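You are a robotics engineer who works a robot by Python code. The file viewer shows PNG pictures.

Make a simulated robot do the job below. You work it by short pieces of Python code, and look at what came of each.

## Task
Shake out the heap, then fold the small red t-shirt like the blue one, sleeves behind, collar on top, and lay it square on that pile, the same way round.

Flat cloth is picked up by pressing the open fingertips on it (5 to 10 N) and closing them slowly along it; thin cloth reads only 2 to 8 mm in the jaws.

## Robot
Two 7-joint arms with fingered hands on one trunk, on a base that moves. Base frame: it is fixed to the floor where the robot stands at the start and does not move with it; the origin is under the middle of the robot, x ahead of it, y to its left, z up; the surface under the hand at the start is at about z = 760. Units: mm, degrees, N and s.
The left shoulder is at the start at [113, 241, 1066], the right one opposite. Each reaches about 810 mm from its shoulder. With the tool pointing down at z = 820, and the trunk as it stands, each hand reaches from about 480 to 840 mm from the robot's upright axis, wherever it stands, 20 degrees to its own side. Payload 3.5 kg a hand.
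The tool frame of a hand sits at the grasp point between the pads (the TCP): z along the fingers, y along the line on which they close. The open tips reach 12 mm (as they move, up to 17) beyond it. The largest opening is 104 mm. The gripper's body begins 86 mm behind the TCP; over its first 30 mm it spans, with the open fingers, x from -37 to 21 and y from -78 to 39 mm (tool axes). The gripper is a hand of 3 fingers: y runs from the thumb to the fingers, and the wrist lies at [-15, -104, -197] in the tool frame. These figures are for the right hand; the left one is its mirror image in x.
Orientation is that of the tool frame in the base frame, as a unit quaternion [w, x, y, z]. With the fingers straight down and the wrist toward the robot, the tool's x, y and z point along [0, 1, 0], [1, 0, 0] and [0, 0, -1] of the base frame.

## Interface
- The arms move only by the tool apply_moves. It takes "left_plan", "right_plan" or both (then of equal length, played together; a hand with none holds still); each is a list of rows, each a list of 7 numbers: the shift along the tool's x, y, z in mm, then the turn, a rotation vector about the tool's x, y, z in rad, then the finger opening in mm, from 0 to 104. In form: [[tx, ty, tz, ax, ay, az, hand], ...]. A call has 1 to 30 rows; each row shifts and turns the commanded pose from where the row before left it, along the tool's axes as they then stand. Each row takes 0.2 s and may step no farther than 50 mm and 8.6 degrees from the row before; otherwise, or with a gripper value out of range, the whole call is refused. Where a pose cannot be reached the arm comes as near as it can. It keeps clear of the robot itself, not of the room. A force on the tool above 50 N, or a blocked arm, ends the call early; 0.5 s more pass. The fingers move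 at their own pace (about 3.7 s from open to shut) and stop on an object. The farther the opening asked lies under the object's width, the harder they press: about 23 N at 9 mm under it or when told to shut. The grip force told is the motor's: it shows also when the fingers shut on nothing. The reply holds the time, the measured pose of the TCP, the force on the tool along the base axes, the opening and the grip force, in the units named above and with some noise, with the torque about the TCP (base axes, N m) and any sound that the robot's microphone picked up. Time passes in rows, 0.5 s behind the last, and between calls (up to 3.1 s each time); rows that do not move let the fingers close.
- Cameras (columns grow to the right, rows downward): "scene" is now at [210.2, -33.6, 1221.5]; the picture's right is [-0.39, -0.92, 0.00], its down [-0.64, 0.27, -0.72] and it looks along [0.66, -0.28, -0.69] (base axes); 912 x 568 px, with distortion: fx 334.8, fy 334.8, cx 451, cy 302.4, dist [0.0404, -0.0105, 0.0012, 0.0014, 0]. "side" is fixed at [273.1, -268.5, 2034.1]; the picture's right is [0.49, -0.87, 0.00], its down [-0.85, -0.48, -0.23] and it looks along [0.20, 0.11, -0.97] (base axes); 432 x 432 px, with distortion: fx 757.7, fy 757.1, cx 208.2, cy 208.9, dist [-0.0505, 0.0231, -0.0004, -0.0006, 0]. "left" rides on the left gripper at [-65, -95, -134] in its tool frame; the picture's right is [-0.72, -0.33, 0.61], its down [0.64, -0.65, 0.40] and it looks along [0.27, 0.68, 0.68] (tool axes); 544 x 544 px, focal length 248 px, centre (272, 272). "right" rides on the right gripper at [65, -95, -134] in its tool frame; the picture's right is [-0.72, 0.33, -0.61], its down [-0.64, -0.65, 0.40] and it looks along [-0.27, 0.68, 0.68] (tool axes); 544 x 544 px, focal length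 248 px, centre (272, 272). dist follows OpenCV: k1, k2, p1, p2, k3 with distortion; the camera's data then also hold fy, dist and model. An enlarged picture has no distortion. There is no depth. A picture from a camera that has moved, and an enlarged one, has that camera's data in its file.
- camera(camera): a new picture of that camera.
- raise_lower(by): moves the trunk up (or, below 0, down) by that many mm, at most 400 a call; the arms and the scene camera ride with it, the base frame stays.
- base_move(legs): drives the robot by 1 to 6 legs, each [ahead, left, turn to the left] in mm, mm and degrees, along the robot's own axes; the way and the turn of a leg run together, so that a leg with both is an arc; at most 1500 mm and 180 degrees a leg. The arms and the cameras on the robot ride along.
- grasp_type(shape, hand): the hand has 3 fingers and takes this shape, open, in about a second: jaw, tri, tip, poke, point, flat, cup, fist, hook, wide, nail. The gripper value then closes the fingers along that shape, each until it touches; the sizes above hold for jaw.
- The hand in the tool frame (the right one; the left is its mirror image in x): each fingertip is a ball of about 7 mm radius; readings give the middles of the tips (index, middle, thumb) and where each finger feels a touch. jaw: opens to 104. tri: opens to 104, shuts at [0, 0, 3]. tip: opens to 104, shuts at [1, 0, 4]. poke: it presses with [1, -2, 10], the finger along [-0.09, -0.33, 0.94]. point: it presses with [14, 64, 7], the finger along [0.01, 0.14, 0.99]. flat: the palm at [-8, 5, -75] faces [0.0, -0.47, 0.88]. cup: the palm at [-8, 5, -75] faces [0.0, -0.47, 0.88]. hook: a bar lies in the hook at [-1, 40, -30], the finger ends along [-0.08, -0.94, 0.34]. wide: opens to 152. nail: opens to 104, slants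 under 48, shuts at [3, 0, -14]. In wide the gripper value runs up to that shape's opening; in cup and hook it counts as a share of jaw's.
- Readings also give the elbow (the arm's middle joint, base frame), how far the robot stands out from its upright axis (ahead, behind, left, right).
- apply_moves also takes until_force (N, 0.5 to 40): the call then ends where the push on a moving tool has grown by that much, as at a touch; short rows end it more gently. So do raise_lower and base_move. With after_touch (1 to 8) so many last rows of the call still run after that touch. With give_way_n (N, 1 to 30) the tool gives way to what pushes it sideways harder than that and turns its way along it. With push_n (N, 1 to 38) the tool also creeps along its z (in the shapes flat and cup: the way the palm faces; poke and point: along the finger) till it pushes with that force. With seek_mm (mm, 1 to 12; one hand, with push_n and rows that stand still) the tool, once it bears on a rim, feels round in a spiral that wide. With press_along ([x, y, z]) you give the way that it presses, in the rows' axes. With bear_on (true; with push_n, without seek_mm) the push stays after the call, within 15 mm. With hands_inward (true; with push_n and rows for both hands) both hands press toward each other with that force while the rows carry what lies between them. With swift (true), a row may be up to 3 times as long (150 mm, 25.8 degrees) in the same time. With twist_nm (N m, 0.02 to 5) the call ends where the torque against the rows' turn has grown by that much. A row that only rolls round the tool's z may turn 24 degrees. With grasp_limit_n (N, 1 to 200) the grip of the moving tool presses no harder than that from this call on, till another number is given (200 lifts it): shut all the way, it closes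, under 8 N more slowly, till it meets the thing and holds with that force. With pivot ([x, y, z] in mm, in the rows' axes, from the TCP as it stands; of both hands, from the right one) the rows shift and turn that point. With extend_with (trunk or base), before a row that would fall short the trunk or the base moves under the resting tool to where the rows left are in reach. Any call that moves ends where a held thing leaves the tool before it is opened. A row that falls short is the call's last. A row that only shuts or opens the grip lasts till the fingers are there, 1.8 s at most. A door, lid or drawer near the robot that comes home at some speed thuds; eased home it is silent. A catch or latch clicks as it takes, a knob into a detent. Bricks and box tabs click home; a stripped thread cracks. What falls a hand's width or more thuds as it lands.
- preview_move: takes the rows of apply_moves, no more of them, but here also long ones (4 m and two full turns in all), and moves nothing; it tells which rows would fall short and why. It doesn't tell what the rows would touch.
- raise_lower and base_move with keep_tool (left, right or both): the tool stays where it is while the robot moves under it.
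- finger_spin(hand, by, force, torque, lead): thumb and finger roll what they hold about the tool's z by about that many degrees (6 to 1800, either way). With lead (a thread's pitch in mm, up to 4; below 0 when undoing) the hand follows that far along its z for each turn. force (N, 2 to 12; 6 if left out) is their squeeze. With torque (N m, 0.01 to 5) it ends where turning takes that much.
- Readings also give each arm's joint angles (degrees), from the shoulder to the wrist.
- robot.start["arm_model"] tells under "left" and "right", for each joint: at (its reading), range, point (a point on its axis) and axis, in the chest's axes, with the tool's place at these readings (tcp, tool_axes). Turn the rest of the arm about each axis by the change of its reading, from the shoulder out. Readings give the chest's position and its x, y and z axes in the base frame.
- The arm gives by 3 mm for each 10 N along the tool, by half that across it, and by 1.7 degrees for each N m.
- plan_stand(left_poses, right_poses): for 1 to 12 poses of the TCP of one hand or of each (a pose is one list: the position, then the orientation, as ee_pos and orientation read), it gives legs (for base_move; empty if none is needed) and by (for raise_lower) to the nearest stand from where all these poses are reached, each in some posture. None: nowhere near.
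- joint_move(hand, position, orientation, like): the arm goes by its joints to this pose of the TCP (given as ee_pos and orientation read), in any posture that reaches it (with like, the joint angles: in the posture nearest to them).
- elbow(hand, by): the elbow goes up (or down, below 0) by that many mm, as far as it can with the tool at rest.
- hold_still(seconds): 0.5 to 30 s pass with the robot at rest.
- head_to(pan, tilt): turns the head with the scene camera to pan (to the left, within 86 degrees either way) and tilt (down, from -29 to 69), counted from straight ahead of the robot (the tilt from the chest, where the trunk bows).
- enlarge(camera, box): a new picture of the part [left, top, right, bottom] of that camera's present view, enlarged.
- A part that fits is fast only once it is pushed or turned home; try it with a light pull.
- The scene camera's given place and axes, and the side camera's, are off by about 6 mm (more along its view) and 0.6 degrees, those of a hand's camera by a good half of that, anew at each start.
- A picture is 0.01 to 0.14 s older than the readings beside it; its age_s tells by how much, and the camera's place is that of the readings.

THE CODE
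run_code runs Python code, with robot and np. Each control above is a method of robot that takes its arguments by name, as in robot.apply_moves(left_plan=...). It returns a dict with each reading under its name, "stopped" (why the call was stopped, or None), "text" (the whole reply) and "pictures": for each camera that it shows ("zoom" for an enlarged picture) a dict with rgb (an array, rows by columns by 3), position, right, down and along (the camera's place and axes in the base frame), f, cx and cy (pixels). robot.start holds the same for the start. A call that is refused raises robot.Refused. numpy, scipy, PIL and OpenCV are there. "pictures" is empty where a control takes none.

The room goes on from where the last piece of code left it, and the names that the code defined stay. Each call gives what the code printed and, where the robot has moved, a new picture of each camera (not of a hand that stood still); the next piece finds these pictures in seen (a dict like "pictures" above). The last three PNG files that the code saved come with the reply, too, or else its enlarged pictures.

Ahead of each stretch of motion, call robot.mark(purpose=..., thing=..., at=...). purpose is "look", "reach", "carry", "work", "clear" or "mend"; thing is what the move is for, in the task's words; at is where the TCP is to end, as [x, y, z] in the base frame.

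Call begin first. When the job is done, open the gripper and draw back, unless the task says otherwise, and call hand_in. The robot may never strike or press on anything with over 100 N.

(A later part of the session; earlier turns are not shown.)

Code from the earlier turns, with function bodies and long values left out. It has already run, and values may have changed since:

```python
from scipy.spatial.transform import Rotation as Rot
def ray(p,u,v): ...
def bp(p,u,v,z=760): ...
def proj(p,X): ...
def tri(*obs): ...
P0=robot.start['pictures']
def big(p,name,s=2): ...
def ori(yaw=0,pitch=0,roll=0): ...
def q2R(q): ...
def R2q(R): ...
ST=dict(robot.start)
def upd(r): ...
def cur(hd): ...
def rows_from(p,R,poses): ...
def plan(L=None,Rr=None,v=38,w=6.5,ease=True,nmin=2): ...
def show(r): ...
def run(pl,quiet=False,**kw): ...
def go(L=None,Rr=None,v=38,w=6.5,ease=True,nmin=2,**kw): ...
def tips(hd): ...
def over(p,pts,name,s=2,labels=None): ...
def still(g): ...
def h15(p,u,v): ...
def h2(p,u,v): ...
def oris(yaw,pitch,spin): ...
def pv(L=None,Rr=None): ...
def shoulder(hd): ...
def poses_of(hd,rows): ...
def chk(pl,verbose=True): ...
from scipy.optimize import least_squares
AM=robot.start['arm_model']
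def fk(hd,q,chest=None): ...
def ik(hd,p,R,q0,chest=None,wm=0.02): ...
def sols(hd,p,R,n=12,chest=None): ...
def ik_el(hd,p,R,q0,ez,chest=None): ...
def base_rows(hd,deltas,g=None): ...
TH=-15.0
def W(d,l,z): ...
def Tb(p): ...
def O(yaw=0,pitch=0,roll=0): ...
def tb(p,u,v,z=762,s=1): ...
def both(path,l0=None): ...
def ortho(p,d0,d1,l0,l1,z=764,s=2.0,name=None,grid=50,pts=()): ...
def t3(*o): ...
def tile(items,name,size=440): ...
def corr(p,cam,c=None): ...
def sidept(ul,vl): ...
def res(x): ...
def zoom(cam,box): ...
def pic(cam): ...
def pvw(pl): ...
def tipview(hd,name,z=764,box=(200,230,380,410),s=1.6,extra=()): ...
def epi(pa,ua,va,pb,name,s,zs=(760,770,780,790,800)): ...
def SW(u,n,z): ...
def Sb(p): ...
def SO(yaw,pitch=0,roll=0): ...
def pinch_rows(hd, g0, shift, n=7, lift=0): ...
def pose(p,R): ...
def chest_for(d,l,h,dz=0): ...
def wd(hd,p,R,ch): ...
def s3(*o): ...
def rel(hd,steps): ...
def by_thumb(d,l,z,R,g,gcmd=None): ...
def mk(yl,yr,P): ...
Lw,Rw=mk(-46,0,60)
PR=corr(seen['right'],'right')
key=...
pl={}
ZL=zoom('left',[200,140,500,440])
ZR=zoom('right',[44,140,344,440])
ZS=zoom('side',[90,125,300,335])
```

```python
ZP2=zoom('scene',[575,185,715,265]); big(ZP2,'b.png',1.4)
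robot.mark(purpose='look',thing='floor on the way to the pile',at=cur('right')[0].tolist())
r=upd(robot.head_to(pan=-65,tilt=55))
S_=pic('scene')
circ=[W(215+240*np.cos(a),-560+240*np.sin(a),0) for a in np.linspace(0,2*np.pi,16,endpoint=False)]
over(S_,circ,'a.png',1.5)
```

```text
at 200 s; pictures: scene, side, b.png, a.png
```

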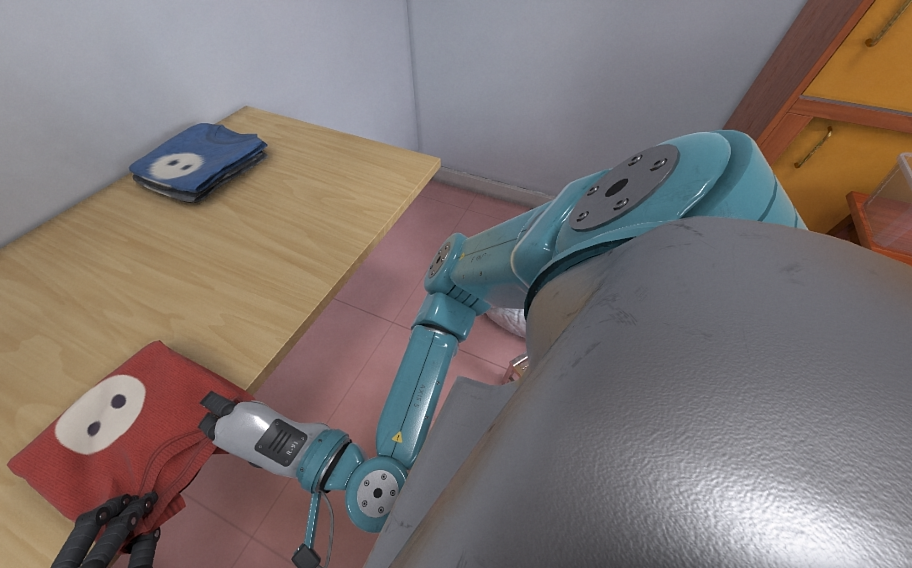

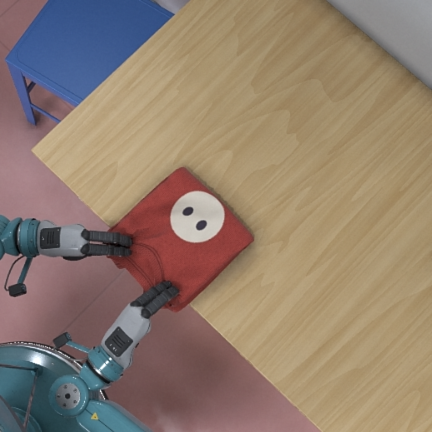

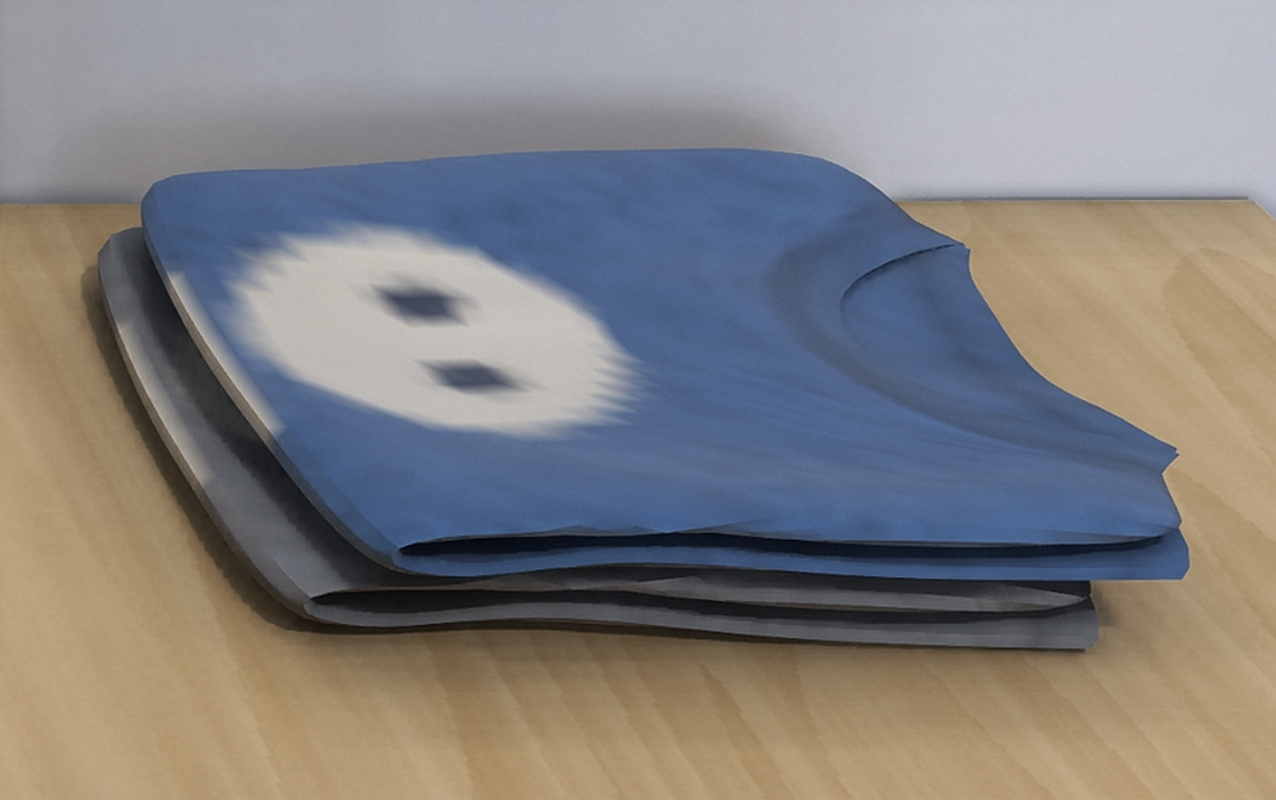

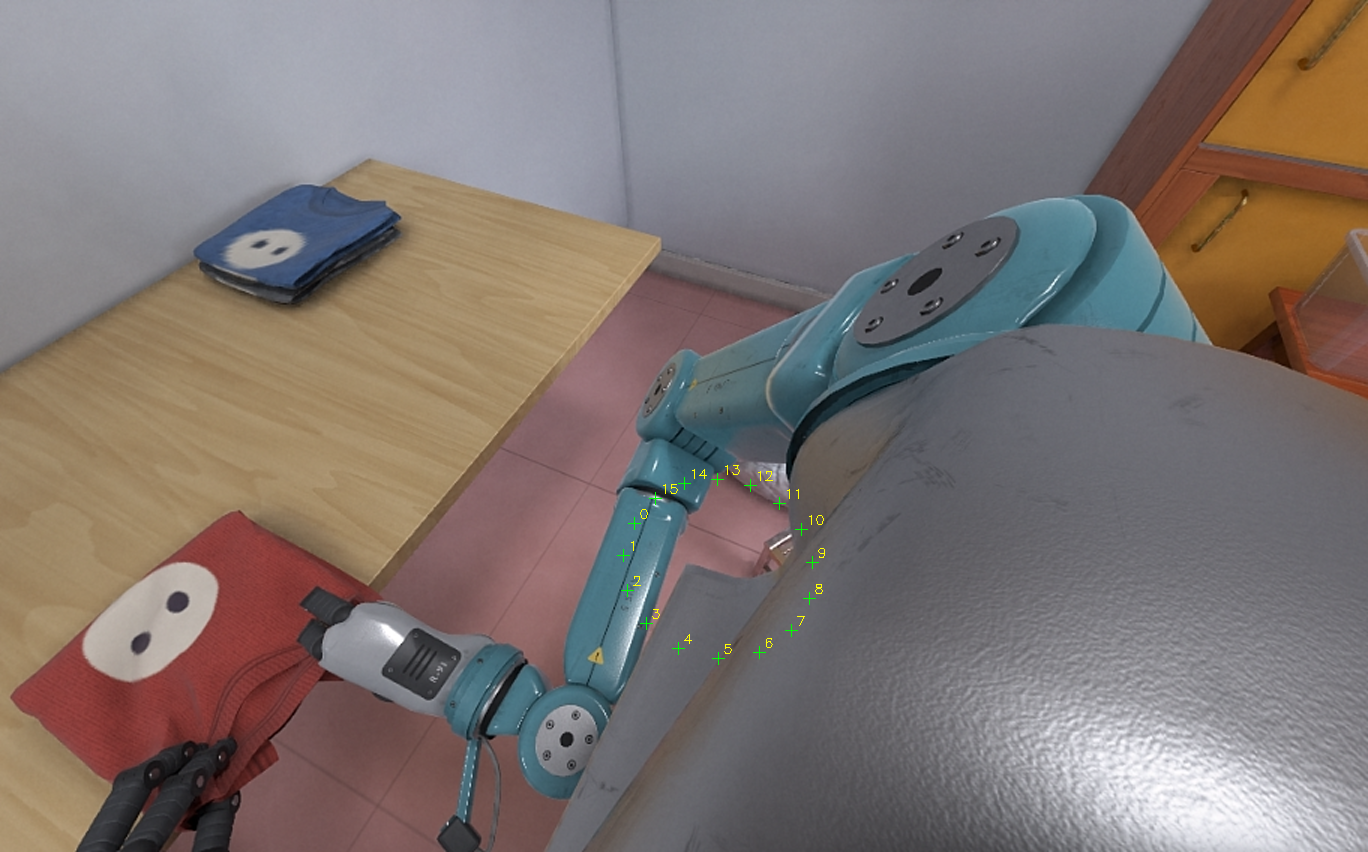

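```python
import os
print(sorted(os.listdir('.'))[-8:], len(os.listdir('.')))
def handcam(p,R,hd='left'):
    p0,R0_=np.array(robot.start[hd+'_ee_pos']),q2R(robot.start[hd+'_orientation']); c=P0[hd]; M=R*R0_.inv()
    q=dict(position=np.array(p)+M.apply(c['position']-p0),right=M.apply(c['right']),down=M.apply(c['down']),along=M.apply(c['along']),f=c['f'],cx=272.,cy=272.)
    return corr(q,hd)
A=handcam([507.5,-282,801],O(-90.6,-2)); B=handcam([510.7,-275.2,771.8],O(-89.6,-1)); C=handcam([491.5,-165.1,772.7],O(-86.6,20))
print('feet',Tb(bp(A,451,197,0)),Tb(bp(A,513,195,0)),Tb(bp(B,521,185,0)),Tb(bp(C,513,266,0)))
print('seat nl',t3((A,450,172,1),(C,503,228,1)),'seat fl',t3((A,435,118,1),(C,485,177,1)))
for z in (150,200,250): print(z,[Tb(bp(A,u,v,z)).round().tolist() for u,v in[(450,172),(518,152),(487,93),(435,118)]])
print('bag',[Tb(bp(C,u,v,10)).round().tolist() for u,v in[(438,254),(470,240),(493,222)]],[Tb(bp(S_,u/1.5,v/1.5,10)).round().tolist() for u,v in[(728,470),(760,497),(785,507)]])
Z=zoom('scene',[470,295,560,395]); big(Z,'a.png',1.3)
print([Tb(bp(S_,u/1.5,v/1.5,z)).round().tolist() for u,v,z in[(757,570,0),(768,543,200),(790,533,200)]])
```

```text
['.new', '.shown', 'a.png', 'b.png', 'c.png', 'now.json', 'pics', 'printed.txt'] 10
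feet [  81.5 -595.8    0. ] [ -13.7 -458.7    0. ] [ -30.5 -475.2    0. ] [ 116.6 -558.     0. ]
seat nl (array([  78.8, -590.3,  135. ]), [3.0, 3.0]) seat fl (array([  -8.2, -732.7,  225. ]), [1.6, 1.6])
150 [[83.0, -582.0, 150.0], [-42.0, -485.0, 150.0], [-190.0, -728.0, 150.0], [-64.0, -806.0, 150.0]]
200 [[110.0, -548.0, 200.0], [-8.0, -457.0, 200.0], [-147.0, -685.0, 200.0], [-28.0, -758.0, 200.0]]
250 [[136.0, -514.0, 250.0], [26.0, -429.0, 250.0], [-103.0, -642.0, 250.0], [8.0, -710.0, 250.0]]
bag [[223.0, -783.0, 10.0], [113.0, -748.0, 10.0], [14.0, -759.0, 10.0]] [[289.0, -817.0, 10.0], [177.0, -772.0, 10.0], [106.0, -771.0, 10.0]]
[[115.0, -574.0, 0.0], [110.0, -554.0, 200.0], [74.0, -597.0, 200.0]]
at 200 s; pictures: a.png
```

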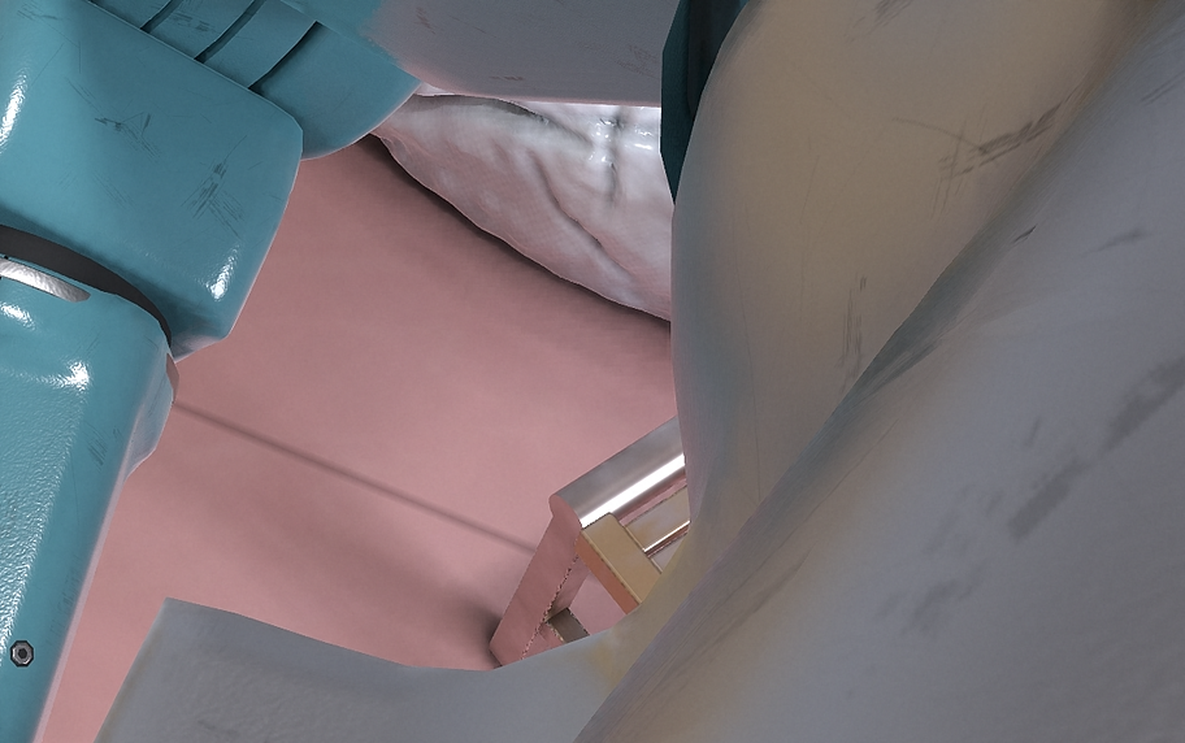

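```python
def stool_clear(d,l):
    a,b=np.array([117,-556.]),np.array([-12,-455.]); p=np.array([d,l]); t=np.clip((p-a)@(b-a)/((b-a)@(b-a)),0,1); return np.linalg.norm(p-a-t*(b-a))-240
seeds={'left':[[100,-10,-100,70,0,-50,100],[100,-10,-100,70,60,-60,30],[80,-10,-90,80,-30,-80,120]],'right':[[95,25,-95,50,100,-50,-40],[95,25,-100,50,-40,50,120],[80,20,-90,60,0,-40,60]]}
def reach(hd,p,R,ch):
    best=(1e9,None)
    for s in seeds[hd]:
        q,e=ik(hd,p,R,s,ch,wm=0.003)
        if e<best[0]: best=(e,q)
        if e<.5: break
    return best
for d0,l0,h in [(220,-300,0),(220,-300,-6),(220,-300,-12),(250,-320,0),(250,-320,-6)]:
    ch=chest_for(d0,l0,h); print(d0,l0,h,'clear',round(stool_clear(d0,l0)))
    print('  L',[(y,p_,round(reach('left',W(810,-503,812),O(y,p_),ch)[0])) for p_ in (50,) for y in(-15,-5,5,15,25)])
    print('  R',[(y,p_,round(reach('right',W(912,-503,812),O(y,p_),ch)[0])) for p_ in (50,35) for y in(55,65,75)])
```

```text
220 -300 0 clear 25
  L [(-15, 50, 0), (-5, 50, 0), (5, 50, 21), (15, 50, 43), (25, 50, 66)]
  R [(55, 50, 0), (65, 50, 0), (75, 50, 13), (55, 35, 0), (65, 35, 0), (75, 35, 2)]
220 -300 -6 clear 25
  L [(-15, 50, 0), (-5, 50, 0), (5, 50, 0), (15, 50, 22), (25, 50, 45)]
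  R [(55, 50, 0), (65, 50, 3), (75, 50, 25), (55, 35, 0), (65, 35, 0), (75, 35, 15)]
220 -300 -12 clear 25
  L [(-15, 50, 0), (-5, 50, 0), (5, 50, 0), (15, 50, 1), (25, 50, 23)]
  R [(55, 50, 0), (65, 50, 17), (75, 50, 39), (55, 35, 0), (65, 35, 9), (75, 35, 30)]
250 -320 0 clear 28
  L [(-15, 50, 0), (-5, 50, 0), (5, 50, 6), (15, 50, 29), (25, 50, 52)]
  R [(55, 50, 0), (65, 50, 0), (75, 50, 0), (55, 35, 0), (65, 35, 0), (75, 35, 0)]
250 -320 -6 clear 28
  L [(-15, 50, 0), (-5, 50, 0), (5, 50, 0), (15, 50, 8), (25, 50, 31)]
  R [(55, 50, 0), (65, 50, 0), (75, 50, 6), (55, 35, 0), (65, 35, 0), (75, 35, 0)]
at 200 s; pictures: none, as the robot has not moved
```

```python
print(ST.keys())
print(cur('left'),cur('right'))
```

```text
dict_keys(['stopped', 'text', 'time', 'left_ee_pos', 'left_orientation', 'left_force', 'left_torque', 'left_grip_width', 'left_grip_force', 'left_shape', 'left_fingertips', 'left_joint angles', 'left_elbow', 'right_ee_pos', 'right_orientation', 'right_force', 'right_torque', 'right_grip_width', 'right_grip_force', 'right_shape', 'right_fingertips', 'right_joint angles', 'right_elbow', 'trunk travel left (down, up)', 'robot x, y, heading', 'stands out', 'chest position', 'chest axes', 'head pan, tilt', 'pictures', 'arm_model', "left joints allow a turn about the tool's z of", 'stopped in row 5 (left hand)', 'left_mean force', 'right_mean force', "right joints allow a turn about the tool's z of", 'stopped in row 6 (right hand)', 'stopped in row 4 (left hand)', 'left_touch', 'stopped in row 6 (left hand)'])
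(array([404.2, -40.4, 775.9]), Rotation.from_matrix(array([[ 0.9,  0.2,  0.4],
                            [ 0.5, -0.4, -0.8],
                            [ 0. ,  0.9, -0.5]]))) (array([ 378.5, -140. ,  776. ]), Rotation.from_matrix(array([[ 0.3,  0.5,  0.8],
                            [ 1. , -0.1, -0.2],
                            [-0. ,  0.9, -0.5]])))
at 200 s; pictures: none, as the robot has not moved
```

```python
print(ST['text'])
ps=pic('scene'); big(ps,'a.png',1.5)
pl_=pic('left'); big(pl_,'b.png',1.5)
pr_=pic('right'); big(pr_,'c.png',1.5)
```

```text
time: 200.4
left_ee_pos: [404.2, -40.4, 775.9]
left_orientation: [0.486, 0.836, 0.218, 0.128]
left_force: [0.3, -0.7, -0.5]
left_torque: [-0.21, -0.01, 0.11]
left_grip_width: 1.9
left_grip_force: 22.8
left_shape: jaw
left_fingertips: [[-6.8, 6.7, 3.6], [10.2, 8.4, 4.7], [0.3, -10.6, 2.4]]
left_joint angles: [71.8, 46.2, -114.4, 116.0, -81.7, -54.0, 132.5]
left_elbow: [343.0, 396.0, 932.0]
right_ee_pos: [378.5, -140.0, 776.0]
right_orientation: [0.397, 0.686, 0.528, 0.304]
right_force: [2.5, 2.3, 2.4]
right_torque: [0.02, 0.14, -0.33]
right_grip_width: 0.9
right_grip_force: 22.9
right_shape: jaw
right_fingertips: [[5.7, 6.9, 5.1], [-10.3, 7.9, 5.2], [1.2, -12.4, 3.7]]
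right_joint angles: [52.4, 27.9, -102.2, 117.4, -64.9, -98.7, 95.4]
right_elbow: [112.0, -367.0, 840.0]
trunk travel left (down, up): [-166.0, 588.0]
robot x, y, heading: [-57.7, 49.9, -15.9]
stands out: [500.0, 240.0, 510.0, 420.0]
chest position: [29.5, 26.0, 1071.5]
chest axes: [[0.9306, -0.2581, -0.2597], [0.2672, 0.9636, 0.0], [0.2502, -0.0694, 0.9657]]
head pan, tilt: [-64.9, 55.0]
at 200 s; pictures: a.png, b.png, c.png
```

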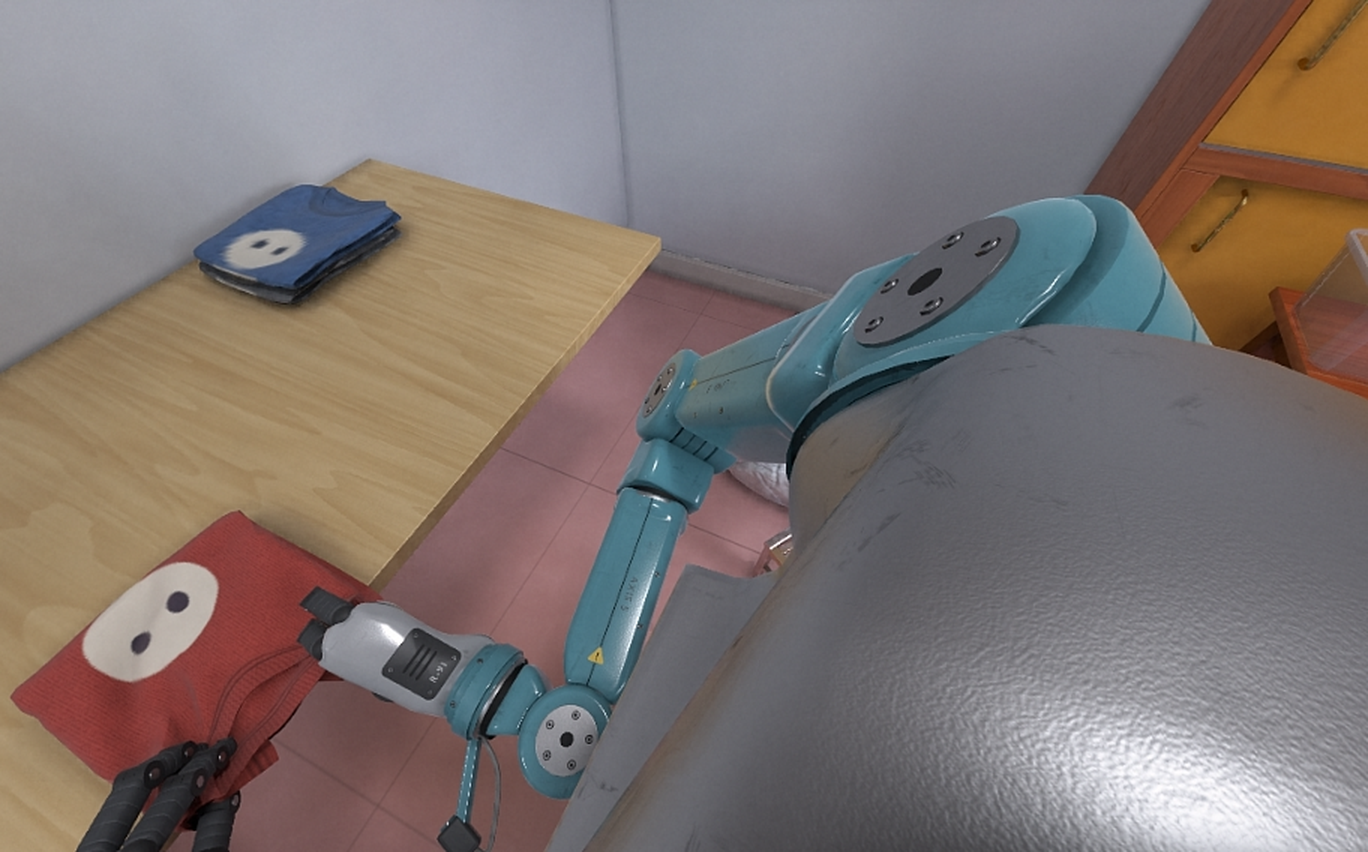

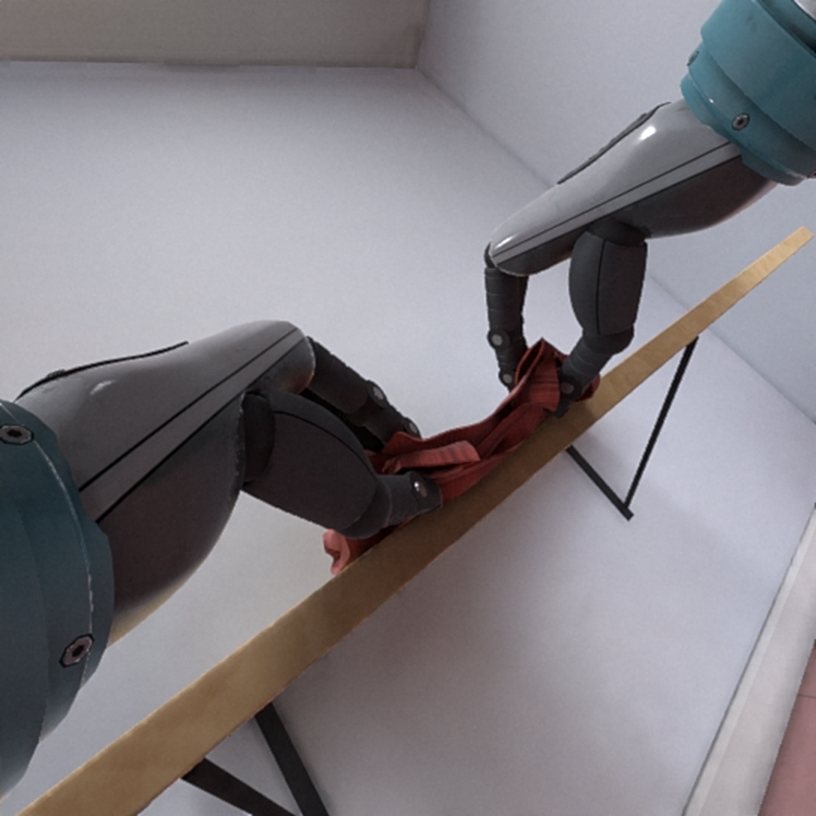

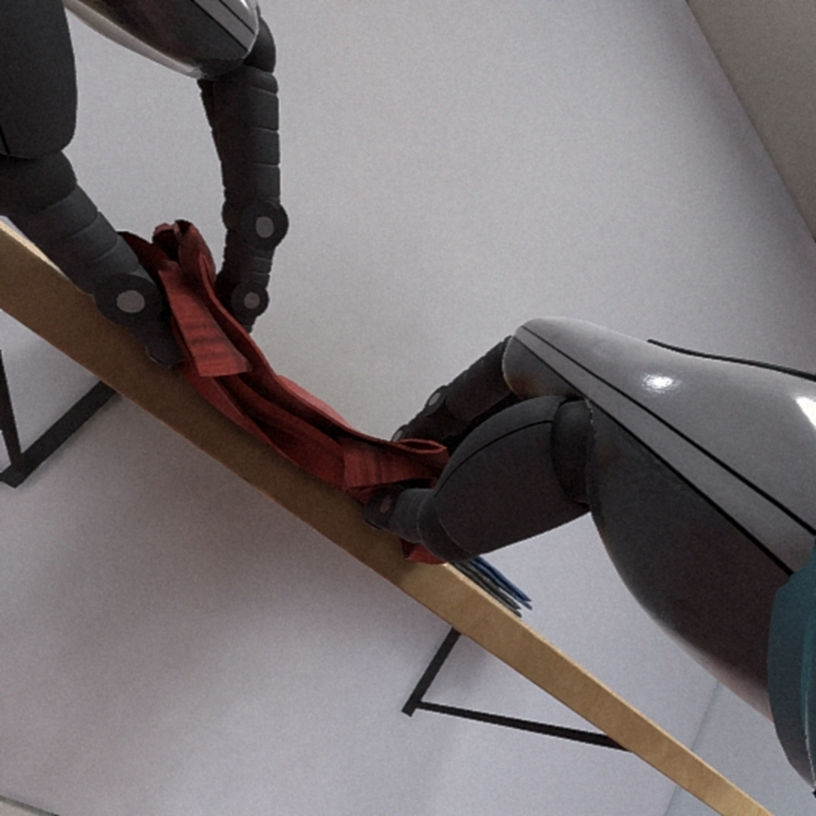

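```python
def chest_b(d,l,h,bow,up=0):
    Rn=Rot.from_euler('z',h+TH,degrees=True); t=np.radians(bow)
    return W(d,l,733.5+up)+Rn.apply([350*np.sin(t),0,350*np.cos(t)]),(Rn*Rot.from_euler('y',bow,degrees=True)).as_matrix()
print(chest_b(-69,33,-0.9,15))
def maxyaw(hd,p,ch,pitch,lo,hi):
    def ok(y): return reach(hd,p,O(y,pitch),ch)[0]<1
    if not ok(lo): return None
    while hi-lo>3:
        m=(lo+hi)/2
        if ok(m): lo=m
        else: hi=m
    return round(lo)
import time; t0=time.time()
for (d,l) in [(220,-300)]:
  for bow in (15,28,38):
    for h in (5,-5,-15,-25):
        ch=chest_b(d,l,h,bow)
        print(d,l,'bow',bow,'h',h,'L',maxyaw('left',W(810,-503,812),ch,50,-20,60),'R',maxyaw('right',W(912,-503,812),ch,50,40,110), round(time.time()-t0))
```

```text
(array([  29. ,   24.9, 1071.6]), array([[ 0.9,  0.3,  0.2],
       [-0.3,  1. , -0.1],
       [-0.3,  0. ,  1. ]]))
220 -300 bow 15 h 5 L -12 R 73 4
220 -300 bow 15 h -5 L 2 R 64 9
220 -300 bow 15 h -15 L 20 R 53 15
220 -300 bow 15 h -25 L 35 R 40 21
220 -300 bow 28 h 5 L -10 R 92 28
220 -300 bow 28 h -5 L 8 R 86 34
220 -300 bow 28 h -15 L 22 R 75 40
220 -300 bow 28 h -25 L 35 R 62 47
220 -300 bow 38 h 5 L -12 R 108 49
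220 -300 bow 38 h -5 L 5 R 101 55
220 -300 bow 38 h -15 L 20 R 90 59
220 -300 bow 38 h -25 L 35 R 77 66
at 200 s; pictures: none, as the robot has not moved
```

```python
def stand_of(res):
    x,y,h=ST['robot x, y, heading']; p=np.array([x,y,0.])
    for a,b,t in res.get('legs') or []:
        tr=np.radians(t); k=1 if abs(tr)<1e-6 else 2*np.sin(tr/2)/tr
        p=p+Rot.from_euler('z',h+t/2,degrees=True).apply([a*k,b*k,0]); h+=t
    return Tb(p)[:2].round(),round(h-TH,1)
def pose7(p,R): return [float(x) for x in p]+[float(x) for x in R2q(R)]
for yl,yr in [(35,77),(45,90),(20,75),(5,70)]:
    res=robot.plan_stand(left_poses=[pose7(W(810,-503,812),O(yl,50))],right_poses=[pose7(W(912,-503,812),O(yr,50))])
    print(yl,yr,res['text'][:300].replace('\n',' | '), stand_of(res))
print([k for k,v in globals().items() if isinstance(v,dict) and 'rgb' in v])
print(robot.start['text'][:1500] if 'text' in robot.start else robot.start.keys())
```

```text
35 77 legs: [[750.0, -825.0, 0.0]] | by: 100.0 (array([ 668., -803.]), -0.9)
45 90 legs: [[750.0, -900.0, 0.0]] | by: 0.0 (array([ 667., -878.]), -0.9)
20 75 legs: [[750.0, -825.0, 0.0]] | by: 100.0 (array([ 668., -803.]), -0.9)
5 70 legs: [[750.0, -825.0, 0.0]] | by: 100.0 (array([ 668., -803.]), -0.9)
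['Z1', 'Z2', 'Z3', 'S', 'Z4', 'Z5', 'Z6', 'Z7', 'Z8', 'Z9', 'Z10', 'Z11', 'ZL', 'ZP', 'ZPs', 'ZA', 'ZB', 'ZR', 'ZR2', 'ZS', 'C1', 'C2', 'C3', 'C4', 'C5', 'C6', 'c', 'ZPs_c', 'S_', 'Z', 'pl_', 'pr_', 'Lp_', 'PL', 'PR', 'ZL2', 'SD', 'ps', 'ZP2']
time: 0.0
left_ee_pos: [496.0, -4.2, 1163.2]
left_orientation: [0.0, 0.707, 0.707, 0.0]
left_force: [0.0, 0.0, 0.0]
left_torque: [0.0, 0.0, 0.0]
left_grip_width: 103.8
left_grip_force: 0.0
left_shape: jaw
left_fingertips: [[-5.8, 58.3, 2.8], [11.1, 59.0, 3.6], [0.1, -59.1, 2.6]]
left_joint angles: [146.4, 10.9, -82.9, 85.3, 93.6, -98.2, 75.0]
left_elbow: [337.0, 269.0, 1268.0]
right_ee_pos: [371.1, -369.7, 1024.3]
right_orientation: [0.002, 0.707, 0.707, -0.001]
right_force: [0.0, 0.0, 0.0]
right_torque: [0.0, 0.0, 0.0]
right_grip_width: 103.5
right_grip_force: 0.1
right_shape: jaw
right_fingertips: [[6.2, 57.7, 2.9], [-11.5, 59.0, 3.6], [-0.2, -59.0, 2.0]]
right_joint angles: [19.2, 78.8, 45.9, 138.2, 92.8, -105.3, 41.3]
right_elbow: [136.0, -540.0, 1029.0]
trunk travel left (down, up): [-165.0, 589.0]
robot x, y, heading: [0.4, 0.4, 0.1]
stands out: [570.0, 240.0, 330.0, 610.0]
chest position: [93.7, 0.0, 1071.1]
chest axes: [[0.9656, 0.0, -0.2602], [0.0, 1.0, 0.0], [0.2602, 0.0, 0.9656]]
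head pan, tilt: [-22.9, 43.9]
at 200 s; pictures: scene, side
```

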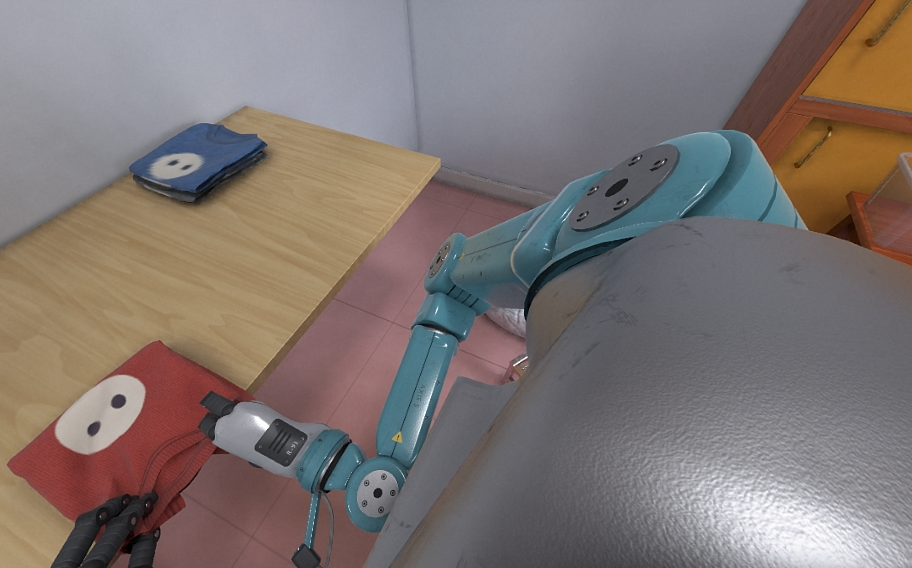

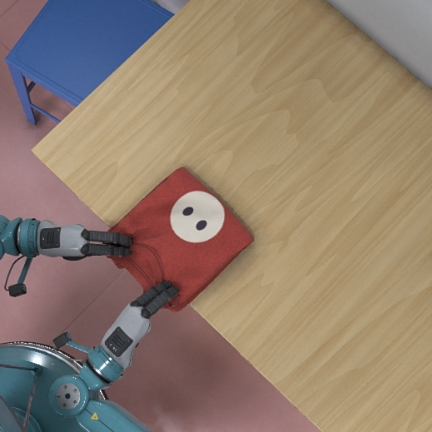

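```python
Zs=zoom('side',[0,300,132,432]); 
bx,by,bh=ST['robot x, y, heading']; Rb=Rot.from_euler('z',bh,degrees=True)
def RB(a,l,z): return np.array([bx,by,0])+Rb.apply([a,l,z])
print(Zs['rgb'].shape)
for a,l,z in [(240,0,200),(165,0,400),(165,0,600),(165,0,760),(200,0,900),(200,0,1070),(240,0,1070)]:
    print(a,l,z,np.round(proj(Zs,RB(a,l,z))), np.round(proj(ps,RB(a,l,z))))
big(Zs,'a.png',1.2)
SDn=pic('side'); big(SDn,'b.png',2)
```

```text
(432, 432, 3)
240 0 200 [[294. 228.]] [[407. 561.]]
165 0 400 [[163. 304.]] [[432. 589.]]
165 0 600 [[ 93. 308.]] [[425. 605.]]
165 0 760 [[ 21. 311.]] [[414. 630.]]
200 0 900 [[  0. 259.]] [[346. 641.]]
200 0 1070 [[-117.  256.]] [[165. 806.]]
240 0 1070 [[-38. 181.]] [[ 57. 696.]]
at 200 s; pictures: a.png, b.png
```

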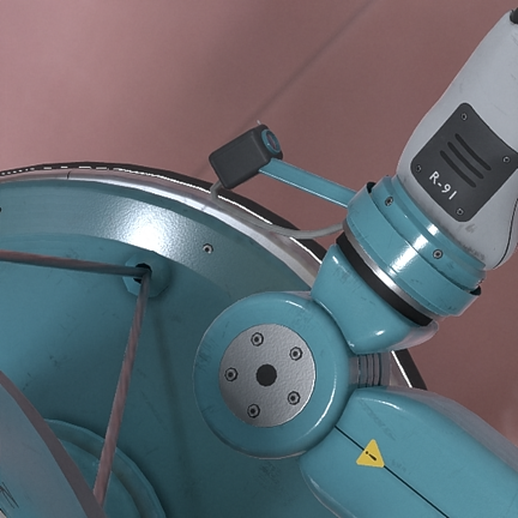

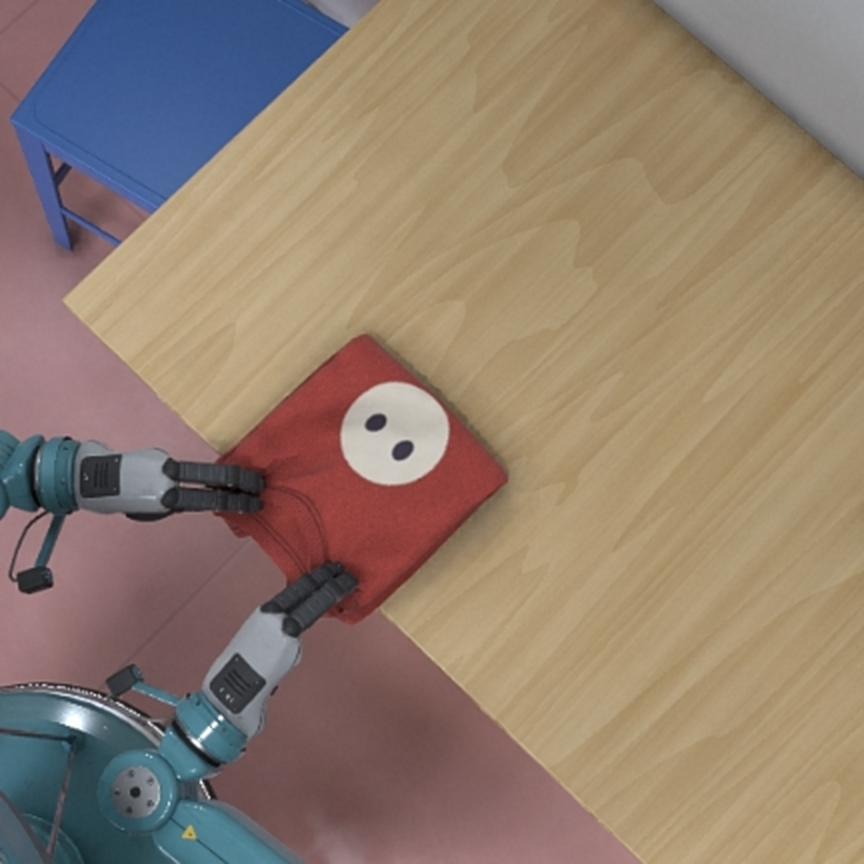

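```python
ZB0=zoom('side',[95,160,265,330])
im=ortho(ZB0,340,610,-120,150,z=770,s=3,name='a.png',pts=[Tb(cur('left')[0]),Tb(cur('right')[0])])
im=ortho(ZP2,720,1000,-590,-280,z=792,s=2.6,name='b.png')
print(Tb(cur('left')[0]),Tb(cur('right')[0]))
```

```text
[400.9  65.6 775.9] [401.8 -37.3 776. ]
at 200 s; pictures: a.png, b.png
```

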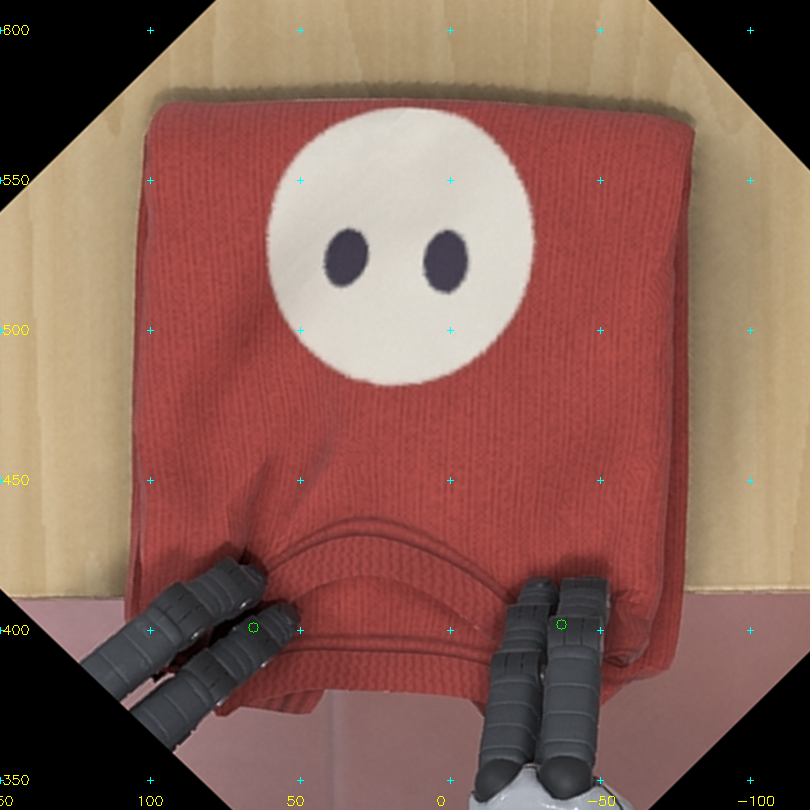

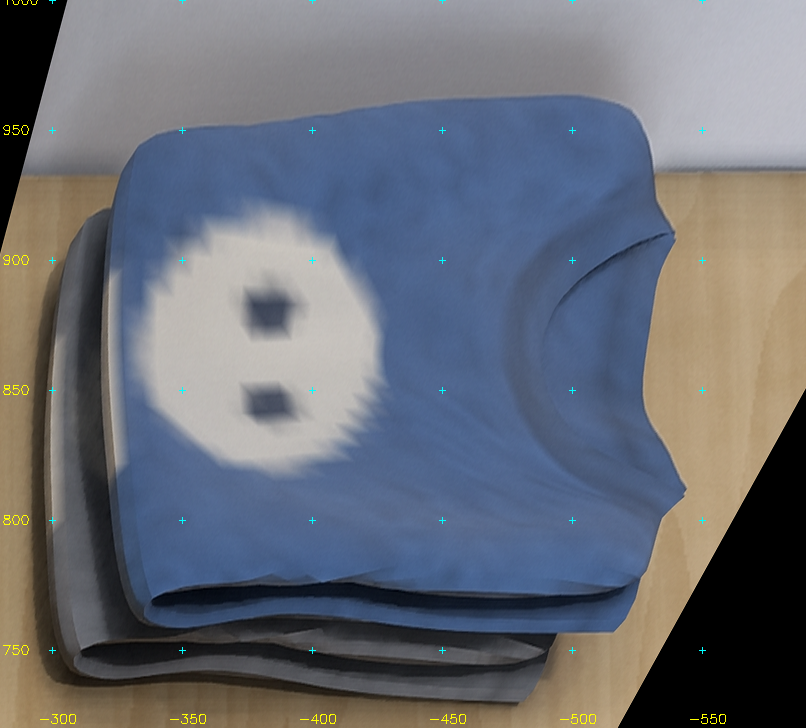

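```python
HS=51.4
def pair(d,l,z,ang,tw=0,pitch=55,g=0,hs=None,twr=None):
    hs=HS if hs is None else hs; twr=tw if twr is None else twr
    a=np.radians(ang); e=np.array([-np.sin(a),np.cos(a)])*hs
    return (W(d+e[0],l+e[1],z),O(ang-46.5+tw,pitch),g),(W(d-e[0],l-e[1],z),O(ang-.5+twr,pitch),g)
def chest_now(): return np.array(ST['chest position']),np.array(ST['chest axes']).T
def to_now(wp,ch):
    c0,A0=chest_now(); c,A=ch; M=A0@A.T; u,_,vt=np.linalg.svd(M); M=u@vt
    return (c0+M@(wp[0]-c),Rot.from_matrix(M)*wp[1],wp[2])
def follow(hd,wps,chs,q=None,verbose=True):
    q=np.array(ST[hd+'_joint angles']) if q is None else q
    for wp,ch in zip(wps,chs):
        q,e=ik(hd,wp[0],wp[1],q,ch,wm=0.01)
        el=fk(hd,q,ch)[2][3]
        if verbose: print(hd[0],'e %.1f'%e,np.round(q).astype(int).tolist(),'el',Tb(el).round().astype(int),'wd',round(wd(hd,wp[0],wp[1],ch)))
    return q
print(AM['left']['range'],AM['right']['range'])
S1=(215,-290,-25); BOW=40
ch0=chest_now(); chb=chest_b(-69,33,-0.9,BOW); chf=chest_b(*S1,BOW)
seq=[(pair(430,14,850,.5,0,58),ch0),(pair(500,14,925,.5,0,55),ch0),(pair(555,14,985,5,0,52),ch0),(pair(560,60,1010,50,0,52),ch0),(pair(550,100,1010,85,-5,52),ch0),(pair(550,100,1010,85,-5,52),chb),
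 (pair(861,-345,1000,94.5,-15,52),chf),(pair(861,-420,905,94.5,-15,52),chf),(pair(861,-503,815,94.5,-15,52),chf)]
for i,hd in enumerate(('left','right')): follow(hd,[s[0][i] for s in seq],[s[1] for s in seq])
```

```text
[[-66.0, 170.0], [-23.0, 147.0], [-147.0, 147.0], [2.0, 144.0], [-164.0, 164.0], [-115.0, 115.0], [-172.0, 172.0]] [[-66.0, 170.0], [-23.0, 147.0], [-147.0, 147.0], [2.0, 144.0], [-164.0, 164.0], [-115.0, 115.0], [-172.0, 172.0]]
l e 0.0 [24, 38, -39, 126, -2, -10, 36] el [104 445 824] wd 317
l e 0.0 [47, 39, -42, 121, 24, -22, 27] el [192 445 866] wd 336
l e 0.0 [64, 36, -47, 115, 27, -33, 34] el [250 433 913] wd 359
l e 0.0 [53, 4, -44, 126, -34, -86, 37] el [244 272 840] wd 314
l e 0.0 [53, -14, -48, 109, -71, -101, 39] el [233 178 850] wd 383
l e 4.7 [82, -23, -59, 128, -87, -115, 11] el [364 126 800] wd 310
l e 0.0 [78, -19, -45, 130, -101, -108, 8] el [ 655 -357  780] wd 299
l e 0.0 [63, -20, -50, 113, -103, -108, 35] el [ 596 -338  742] wd 370
l e 1.0 [65, -23, -53, 85, -95, -115, 60] el [ 591 -353  752] wd 468
r e 0.0 [16, 16, -52, 128, -68, -59, 63] el [  62 -272  771] wd 305
r e 0.0 [37, 13, -47, 128, -43, -69, 48] el [ 166 -254  795] wd 308
r e 0.0 [57, 16, -45, 121, -20, -73, 48] el [ 249 -275  859] wd 336
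r e 0.0 [78, 30, -54, 95, 59, -23, 7] el [ 287 -342  956] wd 434
r e 0.0 [81, 4, -32, 53, 108, -59, -64] el [ 325 -217  968] wd 544
r e 0.0 [103, 18, -39, 99, 94, -47, -23] el [ 436 -292  875] wd 422
r e 0.0 [120, -15, -48, 45, 125, -59, -65] el [ 631 -642  957] wd 559
r e 0.0 [108, -8, -43, 46, 121, -68, -74] el [ 612 -674  896] wd 556
r e 0.0 [107, -8, -31, 22, 115, -85, -93] el [ 611 -677  894] wd 580
at 200 s; pictures: none, as the robot has not moved
```

```python
def ik_el(hd,p,R,q0,ch,zt,wz=0.03):
    lo,hi=np.array(AM[hd]['range']).T; lo=lo+2; hi=hi-2
    def f(q):
        a,B,pts=fk(hd,q,ch)
        return np.r_[a-p,np.degrees((B.inv()*R).as_rotvec())*3,wz*(pts[3][2]-zt)]
    s=least_squares(f,np.clip(q0,lo+1,hi-1),bounds=(lo,hi),max_nfev=80)
    return s.x,np.linalg.norm(s.fun[:6]),Tb(fk(hd,s.x,ch)[2][3])
qL=np.array([100,-10,-90,90,-60,-100,60.]); qR=np.array([107,-8,-60,42,125,-85,-93.])
for S_1,bow,up in [((215,-290,-25),40,0),((215,-290,-25),30,0),((215,-290,-15),30,0),((215,-290,-15),38,0)]:
  ch=chest_b(*S_1,bow,up)
  for yl in (33,20,10):
    q,e,el=ik_el('left',W(810,-507,815),O(yl,52),qL,ch,1100)
    print(S_1,bow,'yl',yl,'e %.1f'%e,np.round(q).astype(int).tolist(),el.round())
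```

```text
(215, -290, -25) 40 yl 33 e 9.3 [63, -21, -54, 88, -95, -113, 60] [ 591. -343.  744.]
(215, -290, -25) 40 yl 20 e 0.2 [65, -13, -62, 99, -84, -113, 57] [ 617. -316.  735.]
(215, -290, -25) 40 yl 10 e 0.2 [68, -5, -68, 109, -75, -113, 56] [ 649. -285.  732.]
(215, -290, -25) 30 yl 33 e 5.8 [60, -21, -52, 73, -84, -113, 72] [ 574. -335.  798.]
(215, -290, -25) 30 yl 20 e 0.2 [62, -11, -62, 87, -73, -113, 69] [ 606. -297.  786.]
(215, -290, -25) 30 yl 10 e 0.2 [65, -2, -70, 97, -62, -113, 70] [ 641. -263.  787.]
(215, -290, -15) 30 yl 33 e 36.6 [68, -21, -70, 71, -65, -113, 78] [ 596. -281.  817.]
(215, -290, -15) 30 yl 20 e 3.9 [70, -21, -74, 71, -60, -113, 79] [ 603. -284.  824.]
(215, -290, -15) 30 yl 10 e 0.3 [75, -14, -82, 82, -50, -113, 80] [ 635. -255.  826.]
(215, -290, -15) 38 yl 33 e 40.2 [69, -21, -70, 82, -77, -113, 69] [ 610. -285.  769.]
(215, -290, -15) 38 yl 20 e 8.4 [71, -21, -72, 83, -72, -113, 67] [ 617. -287.  774.]
(215, -290, -15) 38 yl 10 e 0.2 [75, -16, -77, 92, -63, -113, 67] [ 642. -267.  774.]
at 200 s; pictures: none, as the robot has not moved
```

```python
def _K(a): a=np.array(a)/np.linalg.norm(a); return np.array([[0,-a[2],a[1]],[a[2],0,-a[0]],[-a[1],a[0],0]])
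FM={hd:dict(K=[_K(a) for a in AM[hd]['axis']],P=np.array(AM[hd]['point'],float),at=np.array(AM[hd]['at'],float),tcp=np.array(AM[hd]['tcp'],float),TA=np.array(AM[hd]['tool_axes']).T,ax=np.array(AM[hd]['axis'],float)) for hd in('left','right')}
for m in FM.values():
    m['K2']=[k@k for k in m['K']]; u,_,vt=np.linalg.svd(m['TA']); m['TA']=u@vt
I3=np.eye(3)
def fk2(hd,q,ch):
    m=FM[hd]; R=ch[1].copy(); t=ch[0].copy(); P=np.zeros((7,3)); A=np.zeros((7,3)); th=np.radians(q-m['at']); s,c=np.sin(th),1-np.cos(th)
    for i in range(7):
        P[i]=R@m['P'][i]+t; A[i]=R@m['ax'][i]
        R=R@(I3+s[i]*m['K'][i]+c[i]*m['K2'][i]); t=P[i]-R@m['P'][i]
    return R@m['tcp']+t,R@m['TA'],P,A
LO,HI=np.array(AM['left']['range']).T
def ik2(hd,p,R,q0,ch,zt=None,wz=0.01,mg=3):
    Rm=R.as_matrix()
    def f(q):
        a,B,P,A=fk2(hd,q,ch); r=np.r_[a-p,(120*(B-Rm)).ravel()]
        return np.r_[r,wz*(P[3,2]-zt)] if zt else r
    def jac(q):
        a,B,P,A=fk2(hd,q,ch); J=np.zeros((13,7))
        for i in range(7):
            K=np.array([[0,-A[i,2],A[i,1]],[A[i,2],0,-A[i,0]],[-A[i,1],A[i,0],0]])
            J[:3,i]=K@(a-P[i]); J[3:12,i]=120*(K@B).ravel(); J[12,i]=wz*(K@(P[3]-P[i]))[2] if i<3 else 0
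        J*=np.pi/180
        return J if zt else J[:12]
    s=least_squares(f,np.clip(q0,LO+mg+.5,HI-mg-.5),jac,bounds=(LO+mg,HI-mg),max_nfev=60)
    return s.x,np.linalg.norm(s.fun[:12]),Tb(fk2(hd,s.x,ch)[2][3])
t0=time.time()
qL=np.array([75,-10,-70,80,-60,-100,70.]); qR=np.array([107,-8,-60,42,125,-85,-93.])
for h in (-5,-15,-25):
 for bow in (15,22,28):
  ch=chest_b(225,-297,h,bow); s='h %d bow %d:'%(h,bow)
  for pit in (50,35):
    yl=None
    for y in range(45,-25,-5):
        q,e,el=ik2('left',W(810,-507,815),O(y,pit),qL,ch,1100)
        if e<1 and el[2]>835: yl=(y,int(el[2])); break
    yr=None
    for y in range(95,30,-5):
        q,e,el=ik2('right',W(912,-499,815),O(y,pit),qR,ch,1100)
        if e<1 and el[2]>835: yr=(y,int(el[2])); break
    s+='  p%d L%s R%s'%(pit,yl,yr)
  print(s)
print(time.time()-t0)
```

```text
h -5 bow 15:  p50 L(0, 908) R(65, 952)  p35 L(0, 977) R(70, 995)
h -5 bow 22:  p50 L(0, 922) R(75, 940)  p35 L(0, 982) R(80, 981)
h -5 bow 28:  p50 L(0, 906) R(85, 933)  p35 L(0, 967) R(90, 974)
h -15 bow 15:  p50 L(15, 946) R(55, 970)  p35 L(20, 963) R(55, 986)
h -15 bow 22:  p50 L(15, 868) R(65, 938)  p35 L(15, 872) R(70, 980)
h -15 bow 28:  p50 L(0, 847) R(75, 931)  p35 L(0, 848) R(80, 972)
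h -25 bow 15:  p50 L(30, 886) R(40, 941)  p35 L(30, 884) R(40, 986)
h -25 bow 22:  p50 L(5, 835) R(55, 966)  p35 L(0, 852) R(55, 979)
h -25 bow 28:  p50 L(-10, 847) R(65, 940)  p35 L(-10, 843) R(65, 971)
3.240285634994507
at 200 s; pictures: none, as the robot has not moved
```

```python
th=Tb(tips('left')[2]); print('thumb',th,Tb(tips('left')[0]),Tb(tips('left')[1]))
p0,R0_=cur('left')
th0=Tb(p0+R0_.apply([0,-9,3])); print(th0)
ps_=[]
for g in (7,12,17,22,24): ps_.append(by_thumb(*th0,O(-46,60),g,24))
ys=[-49,-55,-62,-69,-76,-80]
for i,y in enumerate(ys):
    f=(y+46)/-34; ps_.append(by_thumb(th0[0],th0[1],th0[2]+2*f,O(y,60-2*f),24,24))
PLr={'left':rows_from(p0,R0_,ps_)}
pvw(PLr); print(np.round(PLr['left'],2)); print(Tb(ps_[-1][0]))
q,e,el=ik2('left',ps_[-1][0],ps_[-1][1],np.array(ST['left_joint angles']),chest_now()); print(q.round(),e,el)
```

```text
thumb [398.9  68.1 765.5] [400.5  56.2 779.9] [413.9  66.8 780.9]
[399.6  66.9 766.6]
11 rows ['left hand would fall short: row 10, 11 (row 10: joint 3, 7 at its end (1 is at the shoulder); short by 1.0 mm and 4.0 degrees; another posture of the arm reaches the last pose; with extend_with the robot looks for a place from which the rows are in reach)']
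[[ 0.   2.   0.1  0.  -0.   0.  24. ]
 [ 0.   2.5  0.   0.   0.   0.  24. ]
 [-0.   2.5 -0.   0.   0.   0.  24. ]
 [-0.   2.5 -0.   0.   0.   0.  24. ]
 [-0.   1.   0.   0.   0.   0.  24. ]
 [-0.4  0.2 -0.   0.  -0.1  0.  24. ]
 [-0.8  0.3 -0.1  0.  -0.1  0.1 24. ]
 [-0.9  0.3 -0.1  0.  -0.1  0.1 24. ]
 [-0.9  0.3 -0.1  0.  -0.1  0.1 24. ]
 [-0.9  0.3 -0.1  0.  -0.1  0.1 24. ]
 [-0.5  0.2 -0.1  0.  -0.1  0.  24. ]]
[401.   59.3 786.7]
[ 103.   35. -144.  105. -103.  -57.  169.] 24.018930333631264 [ 299.2  431.2 1032.1]
at 200 s; pictures: scene, side
```

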